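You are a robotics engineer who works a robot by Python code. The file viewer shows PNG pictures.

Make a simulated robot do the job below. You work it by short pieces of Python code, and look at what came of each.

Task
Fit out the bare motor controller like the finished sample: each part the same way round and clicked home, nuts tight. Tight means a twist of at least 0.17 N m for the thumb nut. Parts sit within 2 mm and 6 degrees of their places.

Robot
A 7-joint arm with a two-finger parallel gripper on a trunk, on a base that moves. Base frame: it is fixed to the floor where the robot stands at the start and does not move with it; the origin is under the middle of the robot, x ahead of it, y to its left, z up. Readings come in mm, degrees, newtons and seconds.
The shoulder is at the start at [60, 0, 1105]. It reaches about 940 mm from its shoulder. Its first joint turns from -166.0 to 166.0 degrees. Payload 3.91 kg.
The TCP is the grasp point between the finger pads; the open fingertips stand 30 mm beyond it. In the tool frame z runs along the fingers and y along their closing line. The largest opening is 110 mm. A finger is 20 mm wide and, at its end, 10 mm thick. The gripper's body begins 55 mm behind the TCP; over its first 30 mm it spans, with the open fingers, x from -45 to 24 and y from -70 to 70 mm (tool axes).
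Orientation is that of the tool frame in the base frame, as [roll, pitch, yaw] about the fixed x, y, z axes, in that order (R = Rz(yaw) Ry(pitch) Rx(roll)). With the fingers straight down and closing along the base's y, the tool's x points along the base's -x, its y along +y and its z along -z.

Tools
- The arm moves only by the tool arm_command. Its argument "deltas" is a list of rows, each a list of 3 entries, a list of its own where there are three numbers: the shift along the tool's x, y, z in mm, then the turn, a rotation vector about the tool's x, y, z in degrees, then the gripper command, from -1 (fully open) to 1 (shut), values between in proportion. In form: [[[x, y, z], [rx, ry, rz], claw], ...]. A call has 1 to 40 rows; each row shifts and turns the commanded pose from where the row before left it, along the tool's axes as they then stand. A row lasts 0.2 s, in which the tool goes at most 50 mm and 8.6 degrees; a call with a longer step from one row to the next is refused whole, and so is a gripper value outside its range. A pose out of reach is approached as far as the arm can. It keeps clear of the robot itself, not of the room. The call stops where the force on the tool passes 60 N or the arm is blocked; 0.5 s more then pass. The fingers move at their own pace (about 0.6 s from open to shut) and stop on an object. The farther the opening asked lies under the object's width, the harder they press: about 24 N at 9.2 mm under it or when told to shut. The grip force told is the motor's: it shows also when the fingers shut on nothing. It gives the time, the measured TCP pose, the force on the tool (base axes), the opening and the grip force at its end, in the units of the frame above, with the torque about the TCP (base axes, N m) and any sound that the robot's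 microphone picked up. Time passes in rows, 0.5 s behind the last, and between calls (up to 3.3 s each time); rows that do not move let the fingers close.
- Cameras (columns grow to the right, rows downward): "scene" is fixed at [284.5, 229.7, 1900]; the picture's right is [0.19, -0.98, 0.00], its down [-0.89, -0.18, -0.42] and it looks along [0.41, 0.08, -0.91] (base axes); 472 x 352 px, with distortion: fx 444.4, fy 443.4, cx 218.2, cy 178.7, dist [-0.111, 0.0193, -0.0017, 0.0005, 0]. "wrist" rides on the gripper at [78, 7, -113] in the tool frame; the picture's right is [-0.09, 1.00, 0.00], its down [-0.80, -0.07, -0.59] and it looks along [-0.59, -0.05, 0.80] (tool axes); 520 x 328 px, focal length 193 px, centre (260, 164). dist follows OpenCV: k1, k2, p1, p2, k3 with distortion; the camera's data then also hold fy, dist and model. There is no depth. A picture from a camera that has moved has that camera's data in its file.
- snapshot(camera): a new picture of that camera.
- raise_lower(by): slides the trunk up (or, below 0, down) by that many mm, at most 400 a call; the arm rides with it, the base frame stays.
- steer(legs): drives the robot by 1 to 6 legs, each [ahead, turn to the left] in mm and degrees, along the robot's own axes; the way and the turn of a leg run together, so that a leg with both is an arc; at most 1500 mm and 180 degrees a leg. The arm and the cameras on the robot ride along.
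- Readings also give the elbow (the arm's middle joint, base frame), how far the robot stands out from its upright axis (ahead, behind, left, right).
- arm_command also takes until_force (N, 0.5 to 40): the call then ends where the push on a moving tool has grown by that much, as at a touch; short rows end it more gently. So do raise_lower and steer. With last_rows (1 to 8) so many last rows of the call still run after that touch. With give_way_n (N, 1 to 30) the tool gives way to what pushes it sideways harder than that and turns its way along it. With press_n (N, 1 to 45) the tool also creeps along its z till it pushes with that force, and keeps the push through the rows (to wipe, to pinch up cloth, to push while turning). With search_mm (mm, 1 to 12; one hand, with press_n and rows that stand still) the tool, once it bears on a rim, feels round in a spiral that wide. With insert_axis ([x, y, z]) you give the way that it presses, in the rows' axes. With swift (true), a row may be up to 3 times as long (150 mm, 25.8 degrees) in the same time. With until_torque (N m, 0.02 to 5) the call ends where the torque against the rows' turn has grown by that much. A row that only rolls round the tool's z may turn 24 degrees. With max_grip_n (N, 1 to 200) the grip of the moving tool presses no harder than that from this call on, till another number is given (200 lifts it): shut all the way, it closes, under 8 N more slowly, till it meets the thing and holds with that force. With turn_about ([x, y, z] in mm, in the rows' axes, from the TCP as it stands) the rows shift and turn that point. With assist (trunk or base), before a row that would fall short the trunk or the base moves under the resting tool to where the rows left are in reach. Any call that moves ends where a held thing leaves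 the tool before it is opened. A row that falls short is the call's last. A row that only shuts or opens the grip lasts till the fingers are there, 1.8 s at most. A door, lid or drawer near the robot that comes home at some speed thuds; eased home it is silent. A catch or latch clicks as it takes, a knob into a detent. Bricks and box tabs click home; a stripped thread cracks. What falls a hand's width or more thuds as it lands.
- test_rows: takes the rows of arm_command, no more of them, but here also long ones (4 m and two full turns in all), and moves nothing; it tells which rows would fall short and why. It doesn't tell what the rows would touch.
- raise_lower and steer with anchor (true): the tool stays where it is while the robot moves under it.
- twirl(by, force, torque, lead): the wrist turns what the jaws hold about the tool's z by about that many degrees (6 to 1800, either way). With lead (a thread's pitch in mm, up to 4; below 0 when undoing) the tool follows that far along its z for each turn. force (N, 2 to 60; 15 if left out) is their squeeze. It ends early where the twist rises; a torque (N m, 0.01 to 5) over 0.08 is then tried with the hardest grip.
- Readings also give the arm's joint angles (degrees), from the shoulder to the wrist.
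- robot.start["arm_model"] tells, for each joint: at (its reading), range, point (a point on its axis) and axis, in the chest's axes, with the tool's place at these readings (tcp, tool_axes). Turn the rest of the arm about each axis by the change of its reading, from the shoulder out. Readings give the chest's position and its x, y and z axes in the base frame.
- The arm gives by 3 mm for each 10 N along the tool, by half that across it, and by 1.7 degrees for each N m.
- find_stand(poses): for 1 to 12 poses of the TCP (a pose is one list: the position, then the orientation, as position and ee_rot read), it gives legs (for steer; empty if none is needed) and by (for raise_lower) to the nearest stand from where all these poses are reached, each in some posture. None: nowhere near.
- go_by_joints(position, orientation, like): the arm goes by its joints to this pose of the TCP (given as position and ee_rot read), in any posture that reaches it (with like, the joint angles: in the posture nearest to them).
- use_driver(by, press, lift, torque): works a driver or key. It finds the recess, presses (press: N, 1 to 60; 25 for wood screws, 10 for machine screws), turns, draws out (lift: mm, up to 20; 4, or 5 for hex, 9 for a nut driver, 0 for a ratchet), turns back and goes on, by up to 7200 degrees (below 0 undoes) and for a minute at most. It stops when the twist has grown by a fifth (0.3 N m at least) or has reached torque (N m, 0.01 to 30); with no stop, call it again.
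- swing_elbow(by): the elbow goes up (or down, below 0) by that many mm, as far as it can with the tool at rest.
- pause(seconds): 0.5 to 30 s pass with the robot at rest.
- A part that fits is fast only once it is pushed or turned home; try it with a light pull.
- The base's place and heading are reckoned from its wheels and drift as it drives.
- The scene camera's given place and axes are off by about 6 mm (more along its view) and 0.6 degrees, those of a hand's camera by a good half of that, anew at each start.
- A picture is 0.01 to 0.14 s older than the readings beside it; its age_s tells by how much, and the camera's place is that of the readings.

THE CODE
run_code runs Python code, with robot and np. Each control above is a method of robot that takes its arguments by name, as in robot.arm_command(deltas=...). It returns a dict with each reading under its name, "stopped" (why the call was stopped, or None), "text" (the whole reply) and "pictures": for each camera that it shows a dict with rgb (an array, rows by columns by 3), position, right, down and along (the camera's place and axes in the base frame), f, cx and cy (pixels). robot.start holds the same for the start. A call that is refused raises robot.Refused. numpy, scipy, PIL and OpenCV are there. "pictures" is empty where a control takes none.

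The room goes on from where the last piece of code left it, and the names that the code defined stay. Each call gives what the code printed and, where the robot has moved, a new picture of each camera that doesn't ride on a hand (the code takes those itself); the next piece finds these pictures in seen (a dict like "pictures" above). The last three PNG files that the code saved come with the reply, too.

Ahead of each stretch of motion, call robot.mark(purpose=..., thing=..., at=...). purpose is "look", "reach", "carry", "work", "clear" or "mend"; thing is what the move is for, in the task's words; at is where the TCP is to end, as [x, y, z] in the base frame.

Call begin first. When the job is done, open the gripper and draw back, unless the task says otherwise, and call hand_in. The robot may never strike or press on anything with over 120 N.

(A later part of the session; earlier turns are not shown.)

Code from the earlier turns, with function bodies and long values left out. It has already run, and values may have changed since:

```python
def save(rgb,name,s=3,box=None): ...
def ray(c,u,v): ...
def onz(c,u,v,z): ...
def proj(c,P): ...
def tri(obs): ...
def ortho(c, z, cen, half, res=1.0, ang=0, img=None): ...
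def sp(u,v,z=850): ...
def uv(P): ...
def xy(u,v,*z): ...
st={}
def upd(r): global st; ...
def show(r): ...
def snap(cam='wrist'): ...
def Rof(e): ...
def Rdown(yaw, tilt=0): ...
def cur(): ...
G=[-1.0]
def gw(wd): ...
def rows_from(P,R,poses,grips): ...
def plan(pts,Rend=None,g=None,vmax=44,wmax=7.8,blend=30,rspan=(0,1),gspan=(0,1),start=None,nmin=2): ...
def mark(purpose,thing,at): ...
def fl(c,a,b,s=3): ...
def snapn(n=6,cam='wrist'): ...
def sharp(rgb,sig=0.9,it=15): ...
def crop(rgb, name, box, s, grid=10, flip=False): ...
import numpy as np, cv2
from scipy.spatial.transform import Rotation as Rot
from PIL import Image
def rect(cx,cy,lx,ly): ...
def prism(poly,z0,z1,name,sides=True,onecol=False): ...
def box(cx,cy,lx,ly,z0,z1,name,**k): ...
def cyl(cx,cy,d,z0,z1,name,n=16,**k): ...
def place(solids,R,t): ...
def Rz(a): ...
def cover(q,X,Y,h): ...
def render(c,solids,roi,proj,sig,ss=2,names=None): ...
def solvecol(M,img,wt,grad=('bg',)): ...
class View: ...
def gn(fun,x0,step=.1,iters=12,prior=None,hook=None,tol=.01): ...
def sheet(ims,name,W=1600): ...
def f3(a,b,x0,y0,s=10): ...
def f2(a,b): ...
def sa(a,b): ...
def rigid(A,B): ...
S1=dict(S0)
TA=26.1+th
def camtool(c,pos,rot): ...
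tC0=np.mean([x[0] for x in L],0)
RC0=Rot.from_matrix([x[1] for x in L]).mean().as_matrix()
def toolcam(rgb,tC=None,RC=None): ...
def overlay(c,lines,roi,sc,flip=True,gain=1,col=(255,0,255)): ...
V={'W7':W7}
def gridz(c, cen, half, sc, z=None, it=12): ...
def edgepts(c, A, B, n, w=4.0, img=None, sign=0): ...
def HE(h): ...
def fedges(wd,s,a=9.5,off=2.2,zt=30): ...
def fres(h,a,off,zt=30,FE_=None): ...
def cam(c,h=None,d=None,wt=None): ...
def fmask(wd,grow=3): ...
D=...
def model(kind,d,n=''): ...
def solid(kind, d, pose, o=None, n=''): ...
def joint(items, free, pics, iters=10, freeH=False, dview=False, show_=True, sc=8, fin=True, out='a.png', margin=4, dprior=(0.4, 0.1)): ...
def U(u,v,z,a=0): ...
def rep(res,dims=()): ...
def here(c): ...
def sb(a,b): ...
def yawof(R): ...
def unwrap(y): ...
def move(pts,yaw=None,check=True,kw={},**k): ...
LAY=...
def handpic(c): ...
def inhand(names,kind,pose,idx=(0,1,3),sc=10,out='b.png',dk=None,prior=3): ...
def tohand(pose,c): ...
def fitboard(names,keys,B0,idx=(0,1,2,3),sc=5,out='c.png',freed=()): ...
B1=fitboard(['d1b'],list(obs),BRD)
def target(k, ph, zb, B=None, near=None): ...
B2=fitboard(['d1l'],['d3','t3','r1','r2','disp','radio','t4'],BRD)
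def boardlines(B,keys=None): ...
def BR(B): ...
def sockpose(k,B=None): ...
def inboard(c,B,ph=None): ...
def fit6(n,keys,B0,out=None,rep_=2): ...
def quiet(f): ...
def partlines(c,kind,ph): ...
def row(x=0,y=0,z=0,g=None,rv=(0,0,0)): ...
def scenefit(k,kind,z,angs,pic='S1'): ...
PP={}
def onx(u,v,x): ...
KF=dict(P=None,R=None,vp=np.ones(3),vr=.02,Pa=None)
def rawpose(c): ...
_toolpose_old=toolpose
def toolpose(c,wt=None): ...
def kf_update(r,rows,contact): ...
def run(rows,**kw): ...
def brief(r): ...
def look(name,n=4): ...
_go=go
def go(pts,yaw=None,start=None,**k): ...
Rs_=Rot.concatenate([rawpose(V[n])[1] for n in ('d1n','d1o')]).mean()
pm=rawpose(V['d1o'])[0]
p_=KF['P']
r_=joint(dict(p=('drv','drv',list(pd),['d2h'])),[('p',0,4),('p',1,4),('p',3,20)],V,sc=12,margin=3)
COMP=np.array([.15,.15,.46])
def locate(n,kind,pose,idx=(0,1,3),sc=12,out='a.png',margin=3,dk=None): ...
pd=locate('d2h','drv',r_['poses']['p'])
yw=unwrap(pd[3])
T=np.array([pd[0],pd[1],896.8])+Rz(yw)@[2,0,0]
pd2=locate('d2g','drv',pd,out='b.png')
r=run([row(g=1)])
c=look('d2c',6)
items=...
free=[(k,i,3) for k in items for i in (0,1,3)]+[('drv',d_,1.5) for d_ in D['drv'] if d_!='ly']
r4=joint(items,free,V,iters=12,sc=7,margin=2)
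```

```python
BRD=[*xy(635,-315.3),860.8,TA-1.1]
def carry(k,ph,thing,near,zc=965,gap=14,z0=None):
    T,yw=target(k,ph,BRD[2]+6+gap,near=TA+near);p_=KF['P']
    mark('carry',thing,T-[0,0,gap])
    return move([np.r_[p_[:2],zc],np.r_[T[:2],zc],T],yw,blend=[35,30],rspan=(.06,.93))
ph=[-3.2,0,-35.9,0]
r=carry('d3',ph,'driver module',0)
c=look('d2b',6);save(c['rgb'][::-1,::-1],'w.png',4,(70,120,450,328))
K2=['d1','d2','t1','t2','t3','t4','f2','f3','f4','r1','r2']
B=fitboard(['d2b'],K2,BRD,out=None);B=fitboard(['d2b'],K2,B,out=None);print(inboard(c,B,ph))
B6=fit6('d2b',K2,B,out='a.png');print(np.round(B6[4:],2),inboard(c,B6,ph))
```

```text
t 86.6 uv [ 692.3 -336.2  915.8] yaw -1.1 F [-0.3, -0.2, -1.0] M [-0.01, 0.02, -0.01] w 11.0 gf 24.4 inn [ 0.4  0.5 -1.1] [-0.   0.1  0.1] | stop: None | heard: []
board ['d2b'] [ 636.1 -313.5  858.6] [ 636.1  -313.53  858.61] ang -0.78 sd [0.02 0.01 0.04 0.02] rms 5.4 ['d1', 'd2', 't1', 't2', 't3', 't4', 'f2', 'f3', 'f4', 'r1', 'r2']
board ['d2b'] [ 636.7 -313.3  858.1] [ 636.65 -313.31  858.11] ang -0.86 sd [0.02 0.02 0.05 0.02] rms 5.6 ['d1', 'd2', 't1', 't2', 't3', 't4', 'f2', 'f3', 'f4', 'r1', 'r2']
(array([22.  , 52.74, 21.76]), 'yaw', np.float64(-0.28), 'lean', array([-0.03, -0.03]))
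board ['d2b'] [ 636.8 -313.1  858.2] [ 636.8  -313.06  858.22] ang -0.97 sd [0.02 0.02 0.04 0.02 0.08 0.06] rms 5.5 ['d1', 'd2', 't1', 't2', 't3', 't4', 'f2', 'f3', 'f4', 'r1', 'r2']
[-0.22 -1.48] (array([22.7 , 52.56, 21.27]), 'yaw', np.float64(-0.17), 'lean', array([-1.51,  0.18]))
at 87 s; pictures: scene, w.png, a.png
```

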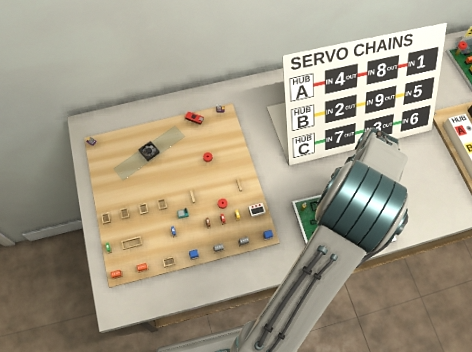

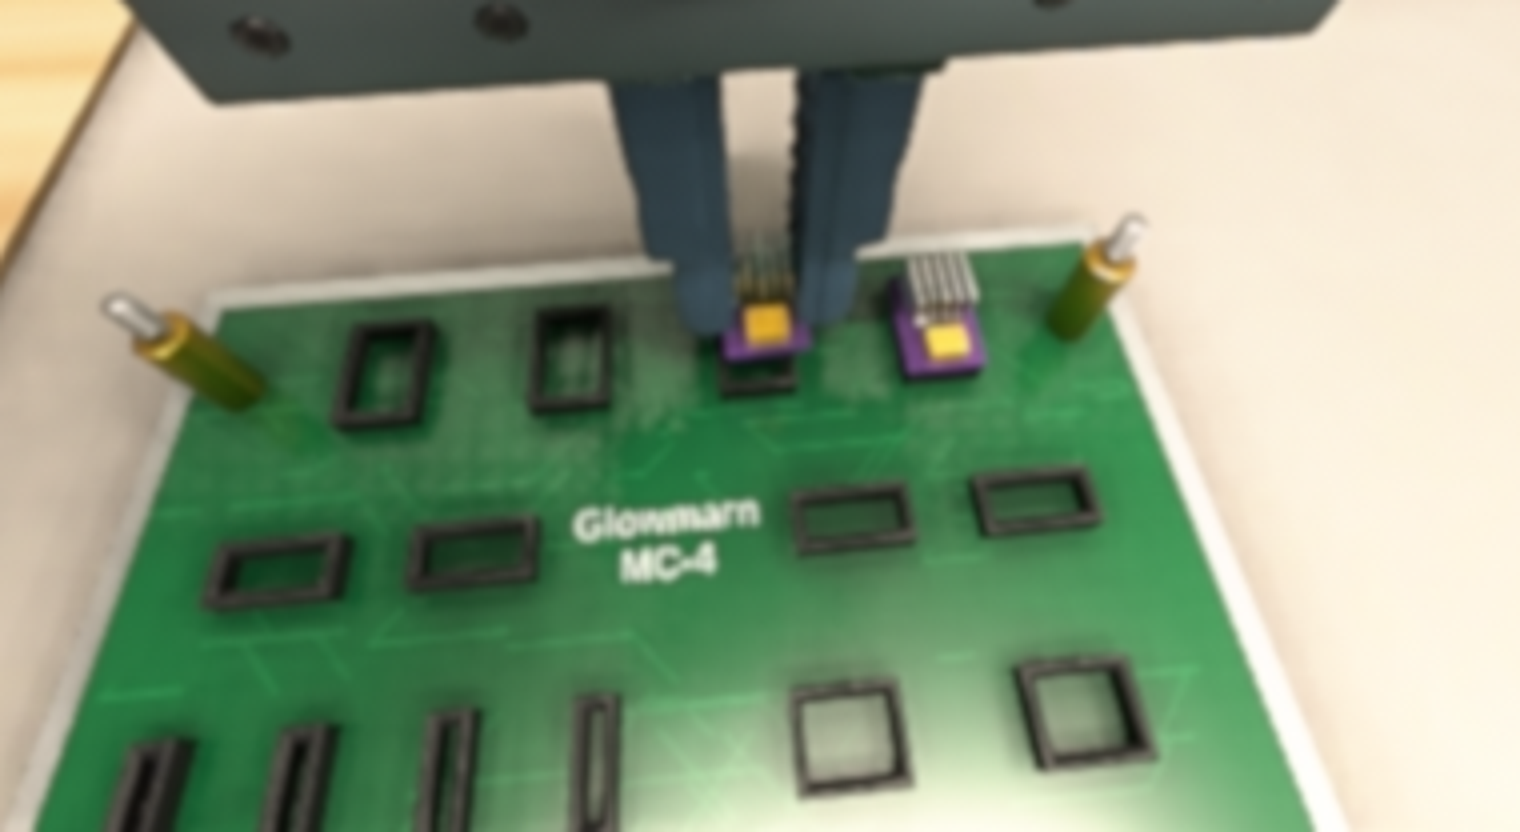

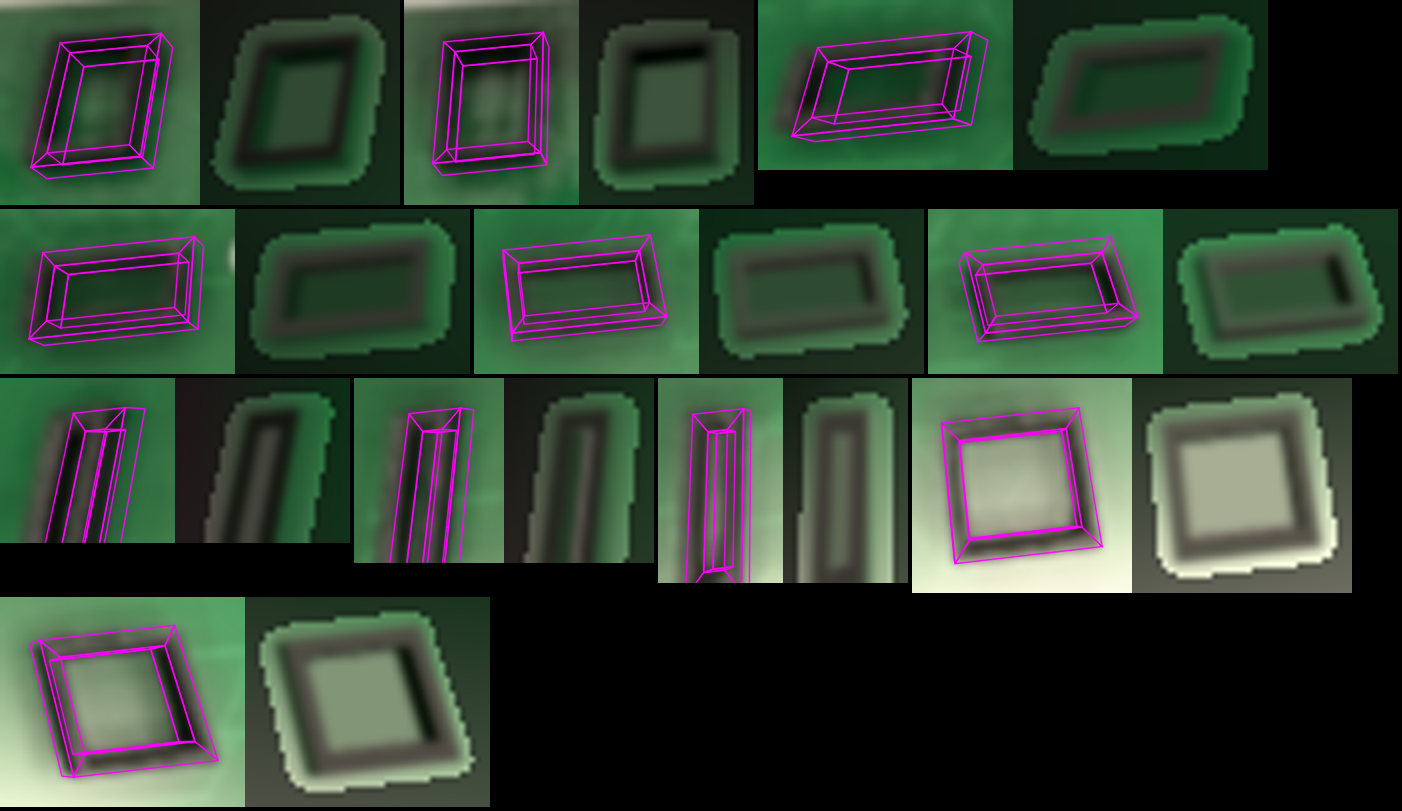

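```python
_model=model
def model(kind,d,n=''):
    if kind=='sil':
        return [[(('f' if nm=='ft' else 'w'),P) for nm,P in F] for F in _model('hold',d,'')]
    if kind=='sock':   # walls seen from the side share colours by direction
        mp={'i0':'s2','i1':'s3','i2':'s0','i3':'s1','os0':'s0','os1':'s1','os2':'s2','os3':'s3'}
        return [[(mp.get(nm,nm),P) for nm,P in F] for F in _model('hold',d,'')]
    return _model(kind,d,n)
def persock(n,keys,B,out=None,sc=5):
    items={k:('sil',LAY[k][2],sockpose(k,B)[:4],[n]) for k in keys};free=[(k,i,3) for k in keys for i in (0,1)]
    P={};ims=[]
    for k in keys:
        pose=sockpose(k,B)[:4]
        for kind in ('sil','sil','sock'):
            r_=joint({k:(kind,LAY[k][2],pose,[n])},[(k,0,3),(k,1,3)],V,iters=6,show_=(kind=='sock' and out is not None),margin=3,sc=sc,out='tmp.png');pose=r_['poses'][k]
        P[k]=np.array(pose[:3])+[0,0,6]
        if out: ims.append(np.array(Image.open('tmp.png')))
    if out: sheet(ims,out)
    return {k:proj(cam(V[n]),p_)[0] for k,p_ in P.items()}
OBS={}
OBS['d2b']=persock('d2b',['d1','d2','t1','t2','t3','t4','f1','f2','f3','f4','r1','r2'],[*xy(635.5,-314),861.5,TA-1.0],'a.png')
OBS['d1b']=persock('d1b',['d4','d3','d2','t3','r1','r2','disp','radio','f4','f3'],B1,'b.png')
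OBS['d1l']=persock('d1l',['d3','d2','t3','r1','r2','disp','radio','f4'],B2)
for n,o_ in OBS.items():
  for z in (866.5,867.5):
    Q=np.array([onz(cam(V[n]),*q,z)[:2] for q in o_.values()]);L_=np.array([LAY[k][:2] for k in o_],float)
    R_,t_,th,sc=rigid(L_,Q);print(n,z,uv(t_),round(th+90-TA,2),round(sc,4),dict(zip(o_,np.round((Q-t_)@R_,1).tolist())))
```

```text
Traceback (most recent call last):
  File "code44", line 23, in <module>
    OBS['d1b']=persock('d1b',['d4','d3','d2','t3','r1','r2','disp','radio','f4','f3'],B1,'b.png')
               ~~~~~~~^^^^^^^^^^^^^^^^^^^^^^^^^^^^^^^^^^^^^^^^^^^^^^^^^^^^^^^^^^^^^^^^^^^^^^^^^^^
  File "code44", line 16, in persock
    r_=joint({k:(kind,LAY[k][2],pose,[n])},[(k,0,3),(k,1,3)],V,iters=6,show_=(kind=='sock' and out is not None),margin=3,sc=sc,out='tmp.png');pose=r_['poses'][k]
  File "code21", line 91, in joint
    x,sd,rms=gn(fun,x0,stp,iters,pr,hook)
             ~~^^^^^^^^^^^^^^^^^^^^^^^^^^
  File "code21", line 85, in fun
    return np.concatenate(R_)
           ~~~~~~~~~~~~~~^^^^
ValueError: need at least one array to concatenate
at 87 s; pictures: a.png, tmp.png
```

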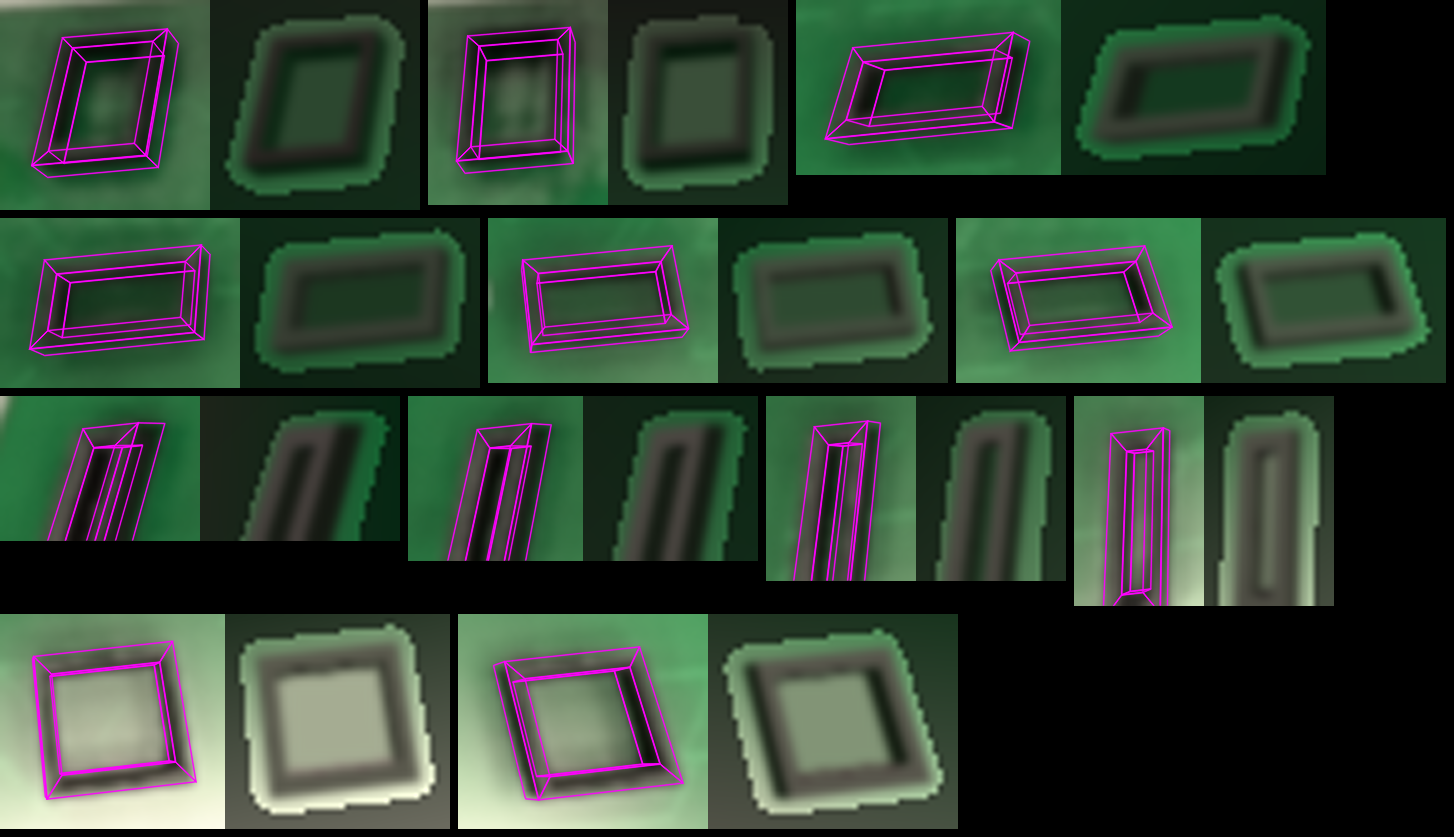

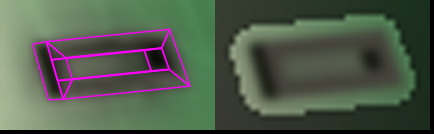

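```python
OBS['d1b']=persock('d1b',['d4','d3','d2','t3','r1','r2','disp','radio','f4'],B1,'b.png')
OBS['d1l']=persock('d1l',['d3','t3','r1','r2','disp','radio','f4'],B2)
for n,o_ in OBS.items():
  for z in (866.5,867.5):
    Q=np.array([onz(cam(V[n]),*q,z)[:2] for q in o_.values()]);L_=np.array([LAY[k][:2] for k in o_],float)
    R_,t_,th,sc=rigid(L_,Q);print(n,z,uv(t_),round(th+90-TA,2),round(sc,4),dict(zip(o_,np.round((Q-t_)@R_,1).tolist())))
# scene picture, all sockets
V['S1']=S1
def persockS(keys,B):
    P={}
    for k in keys:
        pose=sockpose(k,B)[:4]
        for i in range(2):
            r_=joint({k:('sil',LAY[k][2],pose,['S1'])},[(k,0,3),(k,1,3)],V,iters=6,show_=False,margin=2);pose=r_['poses'][k]
        P[k]=np.array(pose[:2])
    return P
SIG=.7;PS=persockS(LAY,[*xy(632,-316),858,TA-.3]);SIG=1.0
Q=np.array(list(PS.values()));L_=np.array([LAY[k][:2] for k in PS],float);R_,t_,th,sc=rigid(L_,Q);print('scene',uv(t_),round(th+90-TA,2),round(sc,4),dict(zip(PS,np.round((Q-t_)@R_/sc,1).tolist())))
```

```text
d2b 866.5 [ 636.5 -312.7] -1.22 0.9995 {'d1': [-59.4, 53.0], 'd2': [-19.1, 52.7], 't1': [-72.7, 15.9], 't2': [-36.5, 15.7], 't3': [36.1, 15.9], 't4': [72.6, 15.8], 'f1': [-84.5, -18.8], 'f2': [-60.4, -18.8], 'f3': [-36.3, -18.4], 'f4': [-12.3, -18.4], 'r1': [30.1, -18.3], 'r2': [70.4, -18.3]}
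d2b 867.5 [ 636.3 -312.9] -1.22 0.9932 {'d1': [-59.1, 52.7], 'd2': [-19.1, 52.4], 't1': [-72.4, 15.8], 't2': [-36.4, 15.6], 't3': [35.8, 15.8], 't4': [72.0, 15.7], 'f1': [-84.1, -18.6], 'f2': [-60.1, -18.6], 'f3': [-36.1, -18.2], 'f4': [-12.3, -18.2], 'r1': [29.8, -18.2], 'r2': [69.8, -18.2]}
d1b 866.5 [ 637.  -313.1] -0.08 1.0023 {'d4': [59.4, 53.9], 'd3': [20.9, 54.2], 'd2': [-20.8, 54.1], 't3': [35.7, 15.9], 'r1': [30.3, -19.0], 'r2': [70.4, -19.2], 'disp': [62.3, -55.3], 'radio': [1.9, -54.8], 'f4': [-12.1, -18.7]}
d1b 867.5 [ 637.3 -312.9] -0.08 0.9966 {'d4': [59.3, 53.6], 'd3': [20.9, 53.9], 'd2': [-20.5, 53.8], 't3': [35.7, 15.8], 'r1': [30.2, -18.9], 'r2': [70.1, -19.1], 'disp': [62.1, -55.0], 'radio': [2.0, -54.5], 'f4': [-11.9, -18.6]}
d1l 866.5 [ 636.6 -315.7] -0.56 1.0009 {'d3': [20.1, 54.2], 't3': [36.0, 15.5], 'r1': [29.9, -18.9], 'r2': [70.0, -18.8], 'disp': [62.3, -55.0], 'radio': [1.9, -55.0], 'f4': [-12.2, -19.0]}
d1l 867.5 [ 637.1 -315.4] -0.56 0.9942 {'d3': [20.2, 53.7], 't3': [36.0, 15.3], 'r1': [29.9, -18.9], 'r2': [69.7, -18.7], 'disp': [62.1, -54.7], 'radio': [2.0, -54.7], 'f4': [-11.9, -18.9]}
scene [ 631.7 -317.4] -0.48 1.0099 {'d1': [-60.5, 53.4], 'd2': [-20.2, 53.2], 'd3': [20.0, 53.5], 'd4': [60.3, 53.9], 't1': [-72.4, 15.4], 't2': [-36.1, 15.4], 't3': [36.3, 15.4], 't4': [72.5, 15.3], 'f1': [-84.2, -18.3], 'f2': [-60.2, -18.2], 'f3': [-36.1, -18.4], 'f4': [-11.9, -18.6], 'r1': [30.2, -18.7], 'r2': [70.7, -18.4], 'mcu': [-62.2, -54.6], 'radio': [2.0, -54.7], 'disp': [62.7, -54.6]}
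at 87 s; pictures: tmp.png, b.png
```

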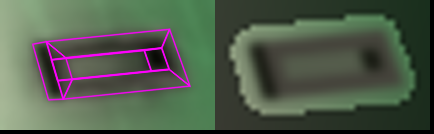

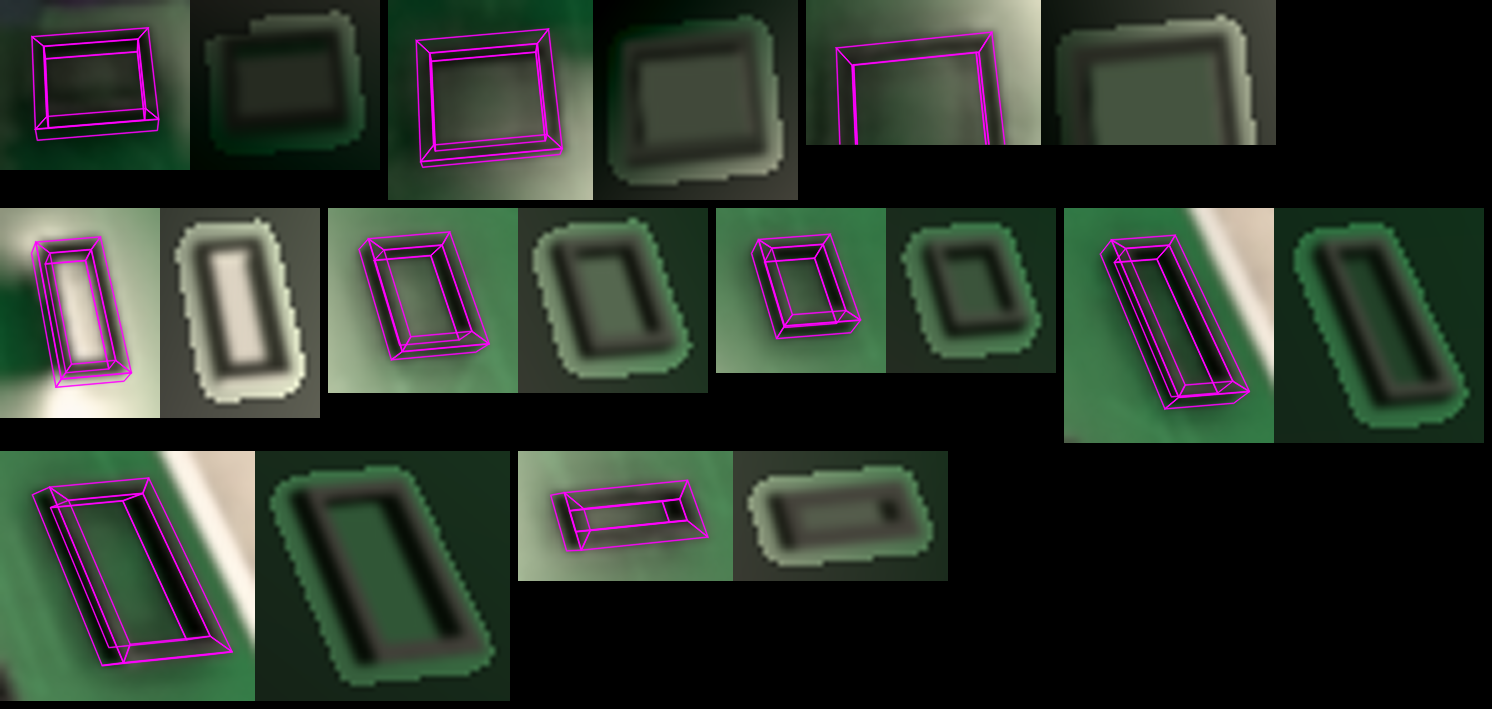

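```python
for k,(X,Y,s_) in list(LAY.items()): LAY[k]=(X,{54:54,16:16,-19:-18,-55:-54}[Y],s_)
def partmask(c,kind,ph,grow=2):
    ct=cam(handpic(c));m=np.zeros((328,520),np.uint8)
    for F in solid(kind,D[kind],ph):
        q=np.concatenate([proj(ct,P) for n,P in F]);cv2.fillConvexPoly(m,cv2.convexHull(np.round(q).astype(np.int32)),1)
    return 1.-cv2.dilate(m,np.ones((2*grow+1,)*2,np.uint8))
FILLED={}   # socket -> kind
def filledmask(c,B,filled):
    cc=cam(c);m=np.zeros((328,520),np.uint8)
    for k,kind in filled.items():
        s=sockpose(k,B);s[2]+=6.5
        for F in solid(kind,D[kind],s):
            P=np.concatenate([P for n,P in F])
            if ((P-cc['position'])@cc['along']).min()<20: continue
            cv2.fillConvexPoly(m,cv2.convexHull(np.round(proj(cc,P)).astype(np.int32)),1)
    return 1.-cv2.dilate(m,np.ones((5,5),np.uint8))
def boardfit(spec,kind='sock',freed=(),tilt=.25,out=None,sc=5,iters=8,filled=None,usefilled=False):
    # spec: name -> (keys,B0)
    VW={};x0=[];pr=[];names=list(spec)
    def sol(k,B,dd,o):
        if usefilled and k in filled:
            s=sockpose(k,B);s2=list(s);s2[2]+=ZB.get(filled[k],6.5)
            return solid('relay',dd[LAY[k][2]],s,n='k')+solid(filled[k],dd[filled[k]],s2,o)
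        return solid(kind,dd[LAY[k][2]],sockpose(k,B))
    for n in names:
        keys,B0=spec[n];B0=list(B0)+[0,0][:6-len(B0)];c=V[n];cc=cam(c);m0=fmask(c['w'],2)*c.get('mask',1)
        for k in keys:
            m=m0*filledmask(c,B0,{a:b for a,b in filled.items() if a!=k}) if filled else m0
            s=sockpose(k,B0)[:3];q=proj(cc,s)[0]
            if not(2<q[0]<518 and 2<q[1]<200) or (s-cc['position'])@cc['along']<30: continue
            vw=View(cc,sol(k,B0,D,cc['position']),proj,margin=3,sig=SIG,mask=m)
            if vw.ok and vw.w0.sum()>100: VW[n,k]=vw
        x0+=B0[:4]+[0,0];pr+=[5,5,5,5,tilt/6,tilt/6]
    nb=len(x0);x0+=[D[a][b] for a,b in freed];pr+=[1]*len(freed);cache={}
    def unpack(x):
        dd={k:dict(v) for k,v in D.items()}
        for (a,b),v in zip(freed,x[nb:]): dd[a][b]=v
        return {n:list(x[6*i:6*i+6]) for i,n in enumerate(names)},dd
    last=[None]
    def fun(x):
        Bs,dd=unpack(x);R_=[];last[0]=x
        for (n,k),vw in VW.items():
            key=(n,k,tuple(Bs[n]),tuple(dd[LAY[k][2]].values()),tuple(dd[filled[k]].values()) if usefilled and k in filled else 0)
            if key not in cache: cache[key]=vw.res(sol(k,Bs[n],dd,vw.c['position']))
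            R_.append(cache[key])
        return np.concatenate(R_)
    def hook():
        cache.clear();fun(last[0]);[vw.reweight() for vw in VW.values()];cache.clear()
    x,sd,rms=gn(fun,x0,.08,iters,pr,hook);cache.clear();fun(x);Bs,dd=unpack(x)
    if out: sheet([vw.pic(sol(k,Bs[n],dd,vw.c['position']),sc) for (n,k),vw in VW.items()],out)
    return Bs,dd,rms,[k for n,k in VW]
ZB={}
def pB(n,B): print(n,'board',np.round(np.array(uv(np.array(B[:3])*10))/10,2),'ang',round(B[3]-TA,2),'tilt',np.round(B[4:],2))
V['d2b']['mask']=partmask(V['d2b'],'drv',ph);V['d1b']['mask']=partmask(V['d1b'],'drv',[.2,0,-30.4,90]);V['d1l']['mask']=V['d1b']['mask']
allk=list(LAY)
spec=dict(d2b=([k for k in allk if k!='d4'],[*xy(636,-312.9),861,TA-1.2]),d1b=(allk,[*xy(636.7,-313),861,TA-.1]),d1l=(allk,[*xy(636.3,-315.6),861,TA-.4]))
Bs,dd,rms,_=boardfit(spec,'sil');spec={n:(spec[n][0],Bs[n]) for n in spec}
for n in Bs: pB(n,Bs[n])
freed=[(k,d_) for k in ('sd','st','sf','sr','sra','sdi') for d_ in ('lx','ly','w','t') if d_!='t']
Bs,dd,rms,_=boardfit(spec,'sock',freed,out='a.png',sc=4);print(rms)
for n in Bs: pB(n,Bs[n])
for k in ('sd','st','sf','sr','sra','sdi'): print(k,{a:round(float(b),1) for a,b in dd[k].items()})
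print(inboard(V['d2b'],Bs['d2b'],ph),inboard(V['d1l'],Bs['d1l'],[.2,0,-30.4]))
```

```text
d2b board [ 636.06 -312.67  859.57] ang -1.16 tilt [-0.03  0.01]
d1b board [ 636.85 -312.93  860.08] ang -0.17 tilt [-0.   -0.01]
d1l board [ 636.23 -314.85  859.94] ang -0.02 tilt [ 0.   -0.03]
5.290831083783976
d2b board [ 635.89 -312.76  861.22] ang -1.2 tilt [-0.02  0.01]
d1b board [ 637.03 -313.05  861.85] ang -0.43 tilt [-0.01  0.01]
d1l board [ 636.43 -315.11  861.61] ang -0.37 tilt [-0.01 -0.  ]
sd {'lx': 16.5, 'ly': 22.8, 'w': 2.4, 't': 6.0}
st {'lx': 22.4, 'ly': 10.8, 'w': 1.6, 't': 6.0}
sf {'lx': 6.8, 'ly': 18.7, 'w': 1.7, 't': 6.0}
sr {'lx': 18.7, 'ly': 14.7, 'w': 1.9, 't': 6.0}
sra {'lx': 24.8, 'ly': 17.0, 'w': 2.1, 't': 6.0}
sdi {'lx': 32.8, 'ly': 13.0, 'w': 2.0, 't': 6.0}
(array([22.22, 53.64, 18.68]), 'yaw', np.float64(0.06), 'lean', array([-0.02, -0.01])) (array([59.56, 54.17, 14.75]), 'yaw', np.float64(-89.88), 'lean', array([-0.35,  0.03]))
at 87 s; pictures: a.png
```

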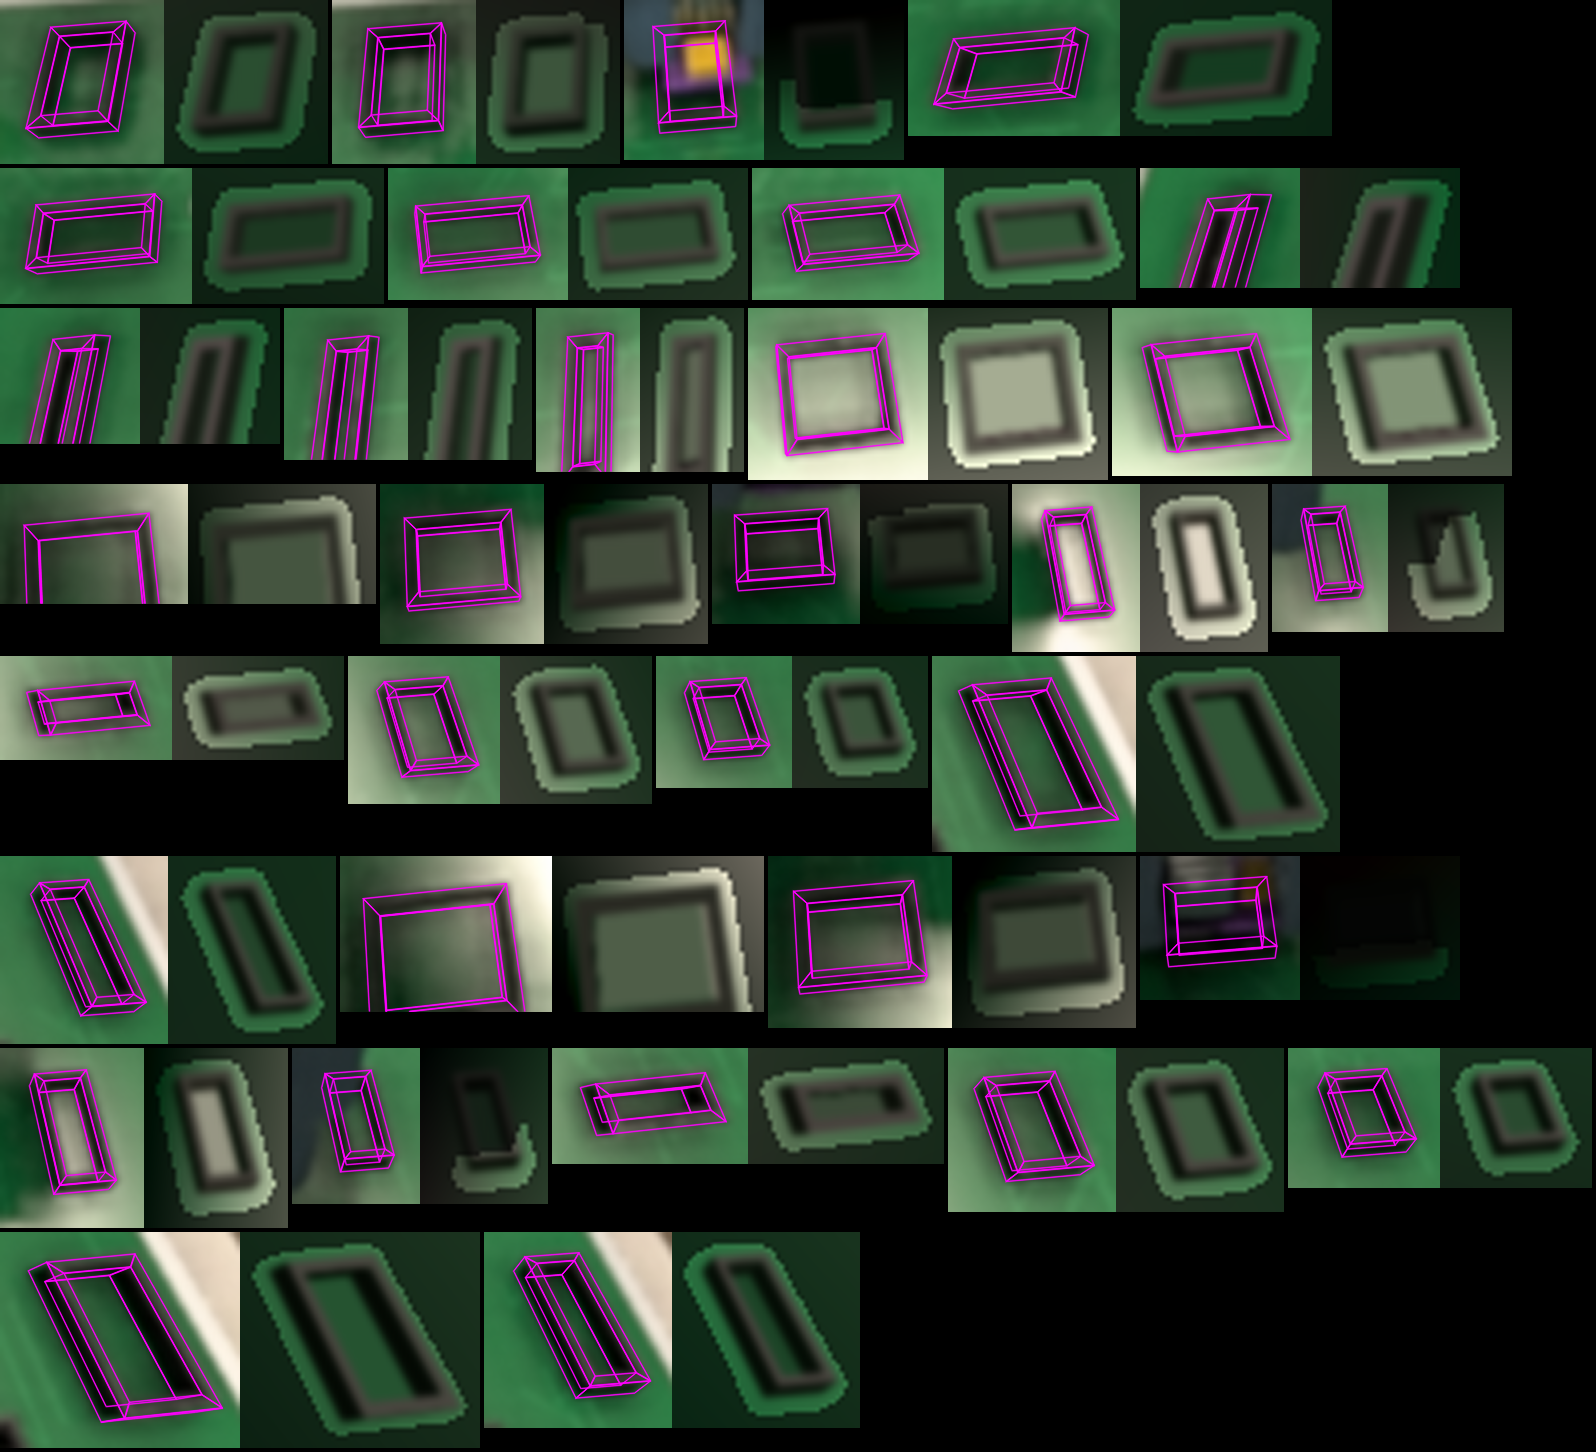

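```python
for k,(a,b) in dict(sd=(16.7,22.7),st=(22.7,10.7),sf=(6.7,18.7),sr=(18.7,14.7),sra=(24.7,16.7),sdi=(32.7,12.7),sm=(44.7,18.7)).items(): D[k]=dict(lx=a,ly=b,w=2.,t=6.)
D['drv'].update(lx=16,ly=22,t=4,sx=12,sy=11,sh=12.2,so=3.6,px=8.4,py=6.2,ph=4,po=-7.3)
FILLED['d4']='drv'
ph_=inhand(['d2b'],'drv',ph,idx=(0,1),out='b.png')
def seeboard(n,kind=None,ph=None,B0=None,out='a.png',keys=None,first=True):
    c=V[n]
    if kind: c['mask']=partmask(c,kind,ph)
    B=list((BRD if B0 is None else B0)[:4]);keys=keys or [k for k in LAY if k not in FILLED]
    if first:
        B[2]-=1;Bs,_,_,_=boardfit({n:(keys,B)},'sil',filled=FILLED,iters=5,tilt=.01);B=Bs[n][:4];B[2]+=1.3
    Bs,_,rms,used=boardfit({n:(keys,B)},'sock',filled=FILLED,out=out,tilt=1.0);B=Bs[n];pB(n,B);print('   rms',round(rms,1),used,inboard(c,B,ph))
    return B
B=seeboard('d2b','drv',ph)
def over(k,ph,B,h,c):
    # shift in tool axes (from picture c) that puts the part over socket k, underside h above the rim
    s=np.array(sockpose(k,B)[:3])+[0,0,6+h];p_,R_=here(c);M=(R_*Rdown(0).inv())
    d=R_.inv().apply(s-(p_+M.apply(ph[:3])));dy=(B[3]-ph[3]-yawof(R_)+180)%360-180
    return d,dy
ph[0]=(ph[0]+ph_[0])/2
d,dy=over('d3',ph,B,7,V['d2b']);print(d,dy)
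r=run([row(d[0]*.6,d[1]*.6,d[2]*.4,rv=(0,0,-dy)),row(d[0]*.4,d[1]*.4,d[2]*.6)]);brief(r)
c=look('d2l',6);B=seeboard('d2l','drv',ph,B,first=False)
save(sharp(c['rgb'],it=6)[::-1,::-1],'w.png',10,(200,160,340,240))
```

```text
in hand ['d2b'] [ -2.14  -0.04 -35.9    0.  ] [0.08, 0.07] 6.4
d2b board [ 635.92 -312.74  861.23] ang -1.22 tilt [-0.15 -0.07]
   rms 5.0 ['d1', 'd2', 'd3', 't1', 't2', 't3', 't4', 'f1', 'f2', 'f3', 'f4', 'r1', 'r2'] (array([22.24, 53.58, 18.76]), 'yaw', np.float64(0.08), 'lean', array([-0.1 ,  0.12]))
[0.15313689 2.21043263 5.76675807] -0.08494286170522969
t 87.3 uv [ 692.1 -334.2  910.7] yaw -1.2 F [-0.6, 0.4, 0.6] M [-0.02, 0.03, 0.02] w 11.0 gf 23.9 inn [ 0.1 -0.5  1.4] [ 0.1 -0.1 -0.1] | stop: None | heard: []
d2l board [ 634.77 -313.09  860.82] ang -1.24 tilt [-0.23 -0.05]
   rms 5.2 ['d1', 'd2', 'd3', 't1', 't2', 't3', 't4', 'f1', 'f2', 'f3', 'f4', 'r1', 'r2'] (array([19.88, 55.08, 14.15]), 'yaw', np.float64(0.04), 'lean', array([-0.06,  0.24]))
at 87 s; pictures: scene, b.png, a.png, w.png
```

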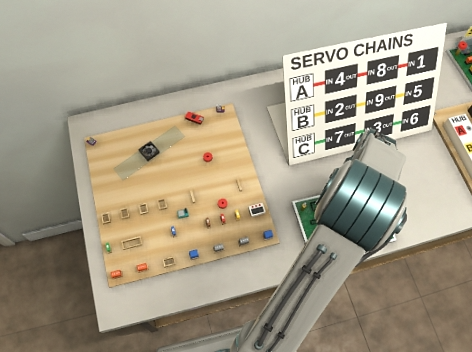

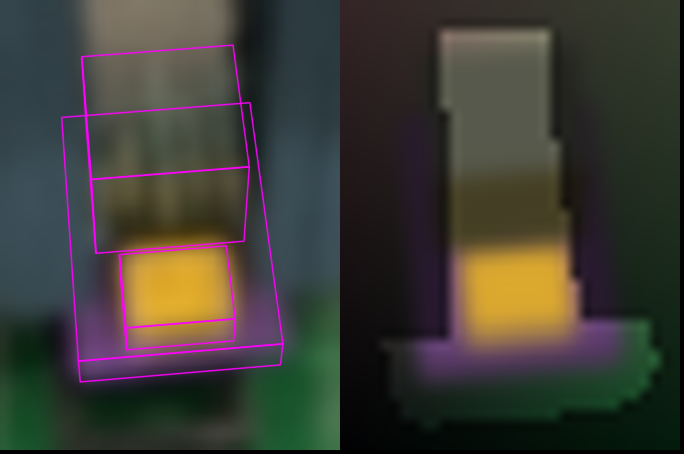

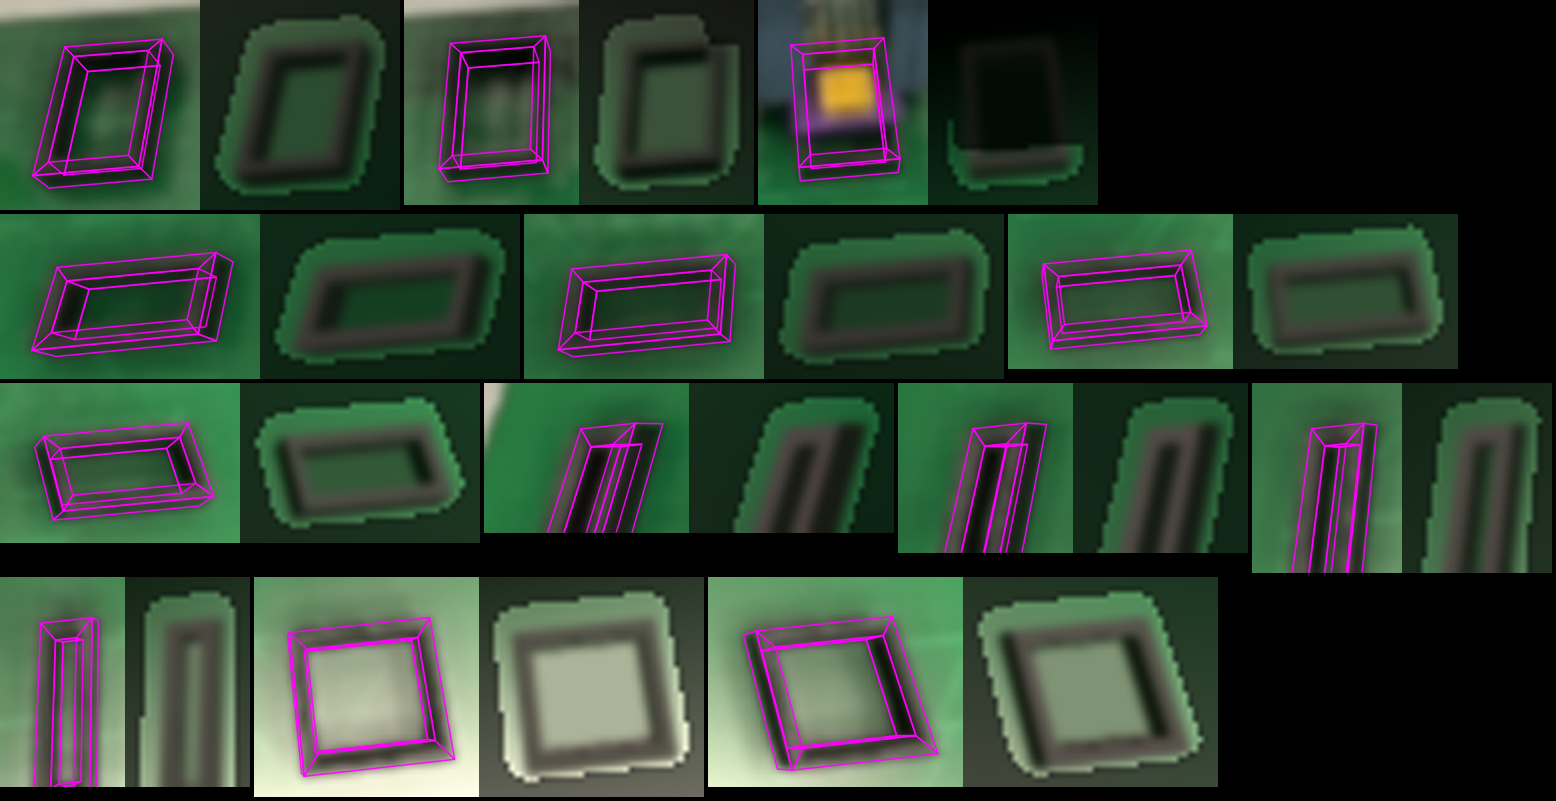

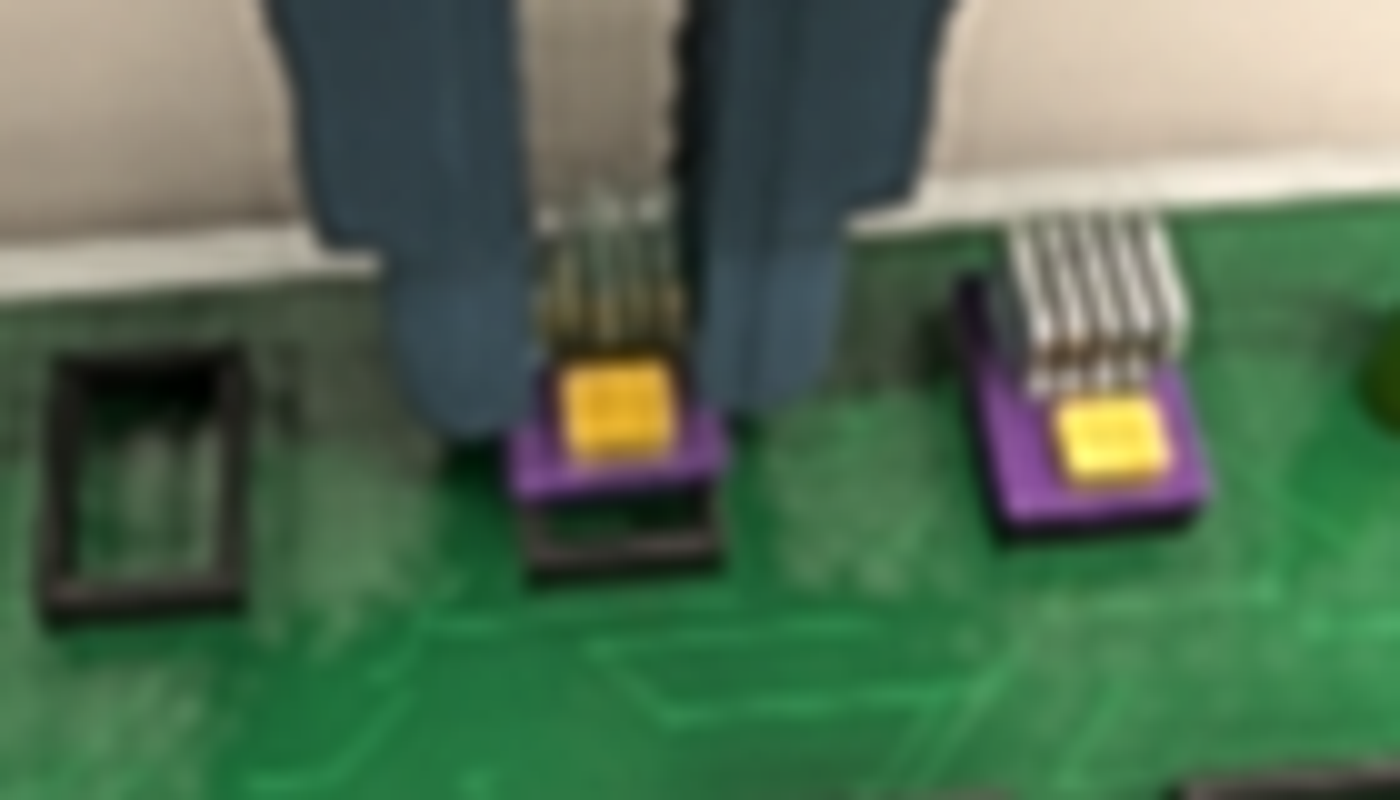

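```python
ph_=inhand(['d2l'],'drv',ph,idx=(0,1),out='b.png')
ph[0]=-2.3
d,dy=over('d3',ph,B,6.3,V['d2l']);print(d,dy)
r=run([row(d[0],d[1],d[2]*.5),row(0,0,d[2]*.5)]);brief(r)
c=look('d2m',6);B=seeboard('d2m','drv',ph,B,first=False,out=None)
s=sockpose('d4',B);s[2]+=6.5
pl=locate('d2m','drv',s,idx=(0,1),margin=2);print('placed driver in board',np.round(BR(B).T@(np.array(pl[:3])-B[:3]),2))
```

```text
in hand ['d2l'] [ -2.07  -0.1  -35.9    0.  ] [0.08, 0.07] 6.6
[ 1.50555628 -0.12956521  1.84633087] -0.03905894584929115
t 87.8 uv [ 691.1 -334.4  911.2] yaw -1.2 F [0.1, 0.8, 5.1] M [0.03, -0.06, -0.03] w 11.0 gf 24.7 inn [ 1.3 -0.   0.1] [ 0.  -0.1 -0. ] | stop: None | heard: []
d2m board [ 634.87 -313.49  861.82] ang -1.18 tilt [-0.07  0.03]
   rms 5.2 ['d1', 'd2', 'd3', 't1', 't2', 't3', 't4', 'f1', 'f2', 'f3', 'f4', 'r1', 'r2'] (array([19.74, 54.4 , 13.55]), 'yaw', np.float64(0.01), 'lean', array([0.02, 0.23]))
located drv [ 687.1 -374.3  868.2] ang -1.2 sd [0.08, 0.07] rms 7.5
placed driver in board [59.71 53.42  6.5 ]
at 88 s; pictures: scene, b.png, a.png
```

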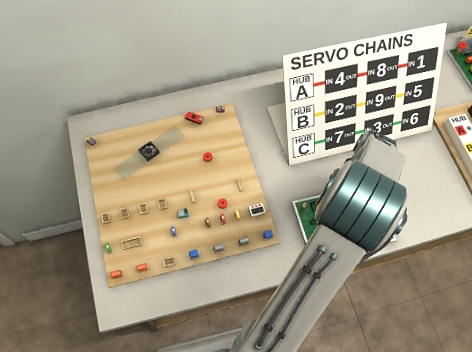

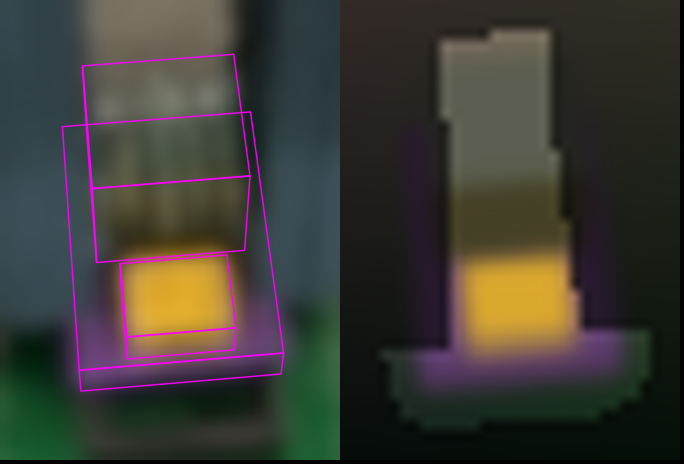

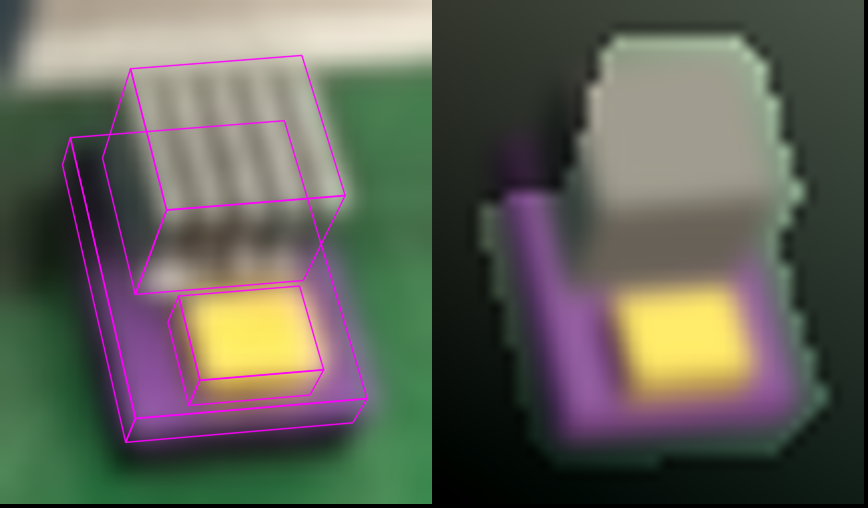

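```python
mark('work','driver module',KF['Pa']-[0,0,7])
r=run([row(.7,0.1,-.3),row(.6,0.1,0)]);brief(r)
c=look('d2n',4);B=seeboard('d2n','drv',ph,B,first=False,out=None)
ph_=inhand(['d2n'],'drv',ph,idx=(0,1),out='b.png')
```

```text
t 88.4 uv [ 689.9 -334.4  910.6] yaw -1.2 F [1.8, -0.3, 3.3] M [0.0, -0.06, 0.02] w 11.0 gf 23.7 inn [-0.3 -0.1 -0.9] [ 0.  -0.2  0. ] | stop: None | heard: []
d2n board [ 635.49 -313.83  862.25] ang -1.23 tilt [0.03 0.03]
   rms 5.2 ['d1', 'd2', 'd3', 't1', 't2', 't3', 't4', 'f1', 'f2', 'f3', 'f4', 'r1', 'r2'] (array([19.42, 52.67, 12.46]), 'yaw', np.float64(0.01), 'lean', array([0.03, 0.13]))
in hand ['d2n'] [ -2.21  -0.07 -35.9    0.  ] [0.09, 0.08] 6.7
at 88 s; pictures: scene, b.png
```

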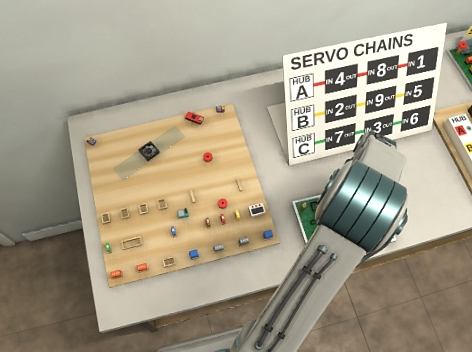

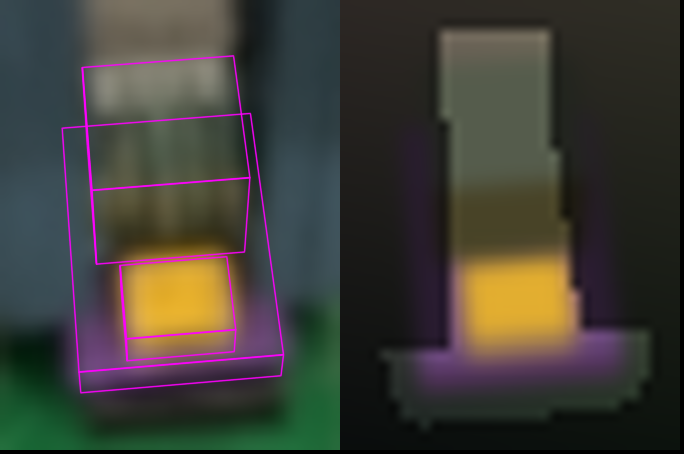

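```python
r=run([row(-.4,-0.1,0)]+[row()]*7,press_n=20);brief(r);print(r.get('mean force'))
c=look('d2o',4);B=seeboard('d2o','drv',ph,B,first=False,out=None)
ph_=inhand(['d2o'],'drv',ph,idx=(0,1),out='b.png')
save(sharp(c['rgb'],it=6)[::-1,::-1],'w.png',10,(200,160,340,240))
```

```text
t 90.2 uv [ 690.1 -334.2  905.8] yaw -1.2 F [-2.3, -1.6, 21.9] M [-0.06, 0.11, 0.07] w 11.0 gf 24.3 inn [  0.6   0.9 -13.4] [ 0.3 -0.1 -0.1] | stop: None | heard: ['heard: snap']
[-0.75, -1.41, 17.18]
d2o board [ 635.84 -313.11  862.62] ang -1.22 tilt [0.01 0.1 ]
   rms 5.2 ['d1', 'd2', 't1', 't2', 't3', 't4', 'f1', 'f2', 'f3', 'f4', 'r1', 'r2'] (array([20.06, 52.49,  7.3 ]), 'yaw', np.float64(0.11), 'lean', array([0.36, 0.08]))
in hand ['d2o'] [ -3.14   0.   -35.9    0.  ] [0.07, 0.08] 6.2
at 90 s; pictures: scene, b.png, w.png
```

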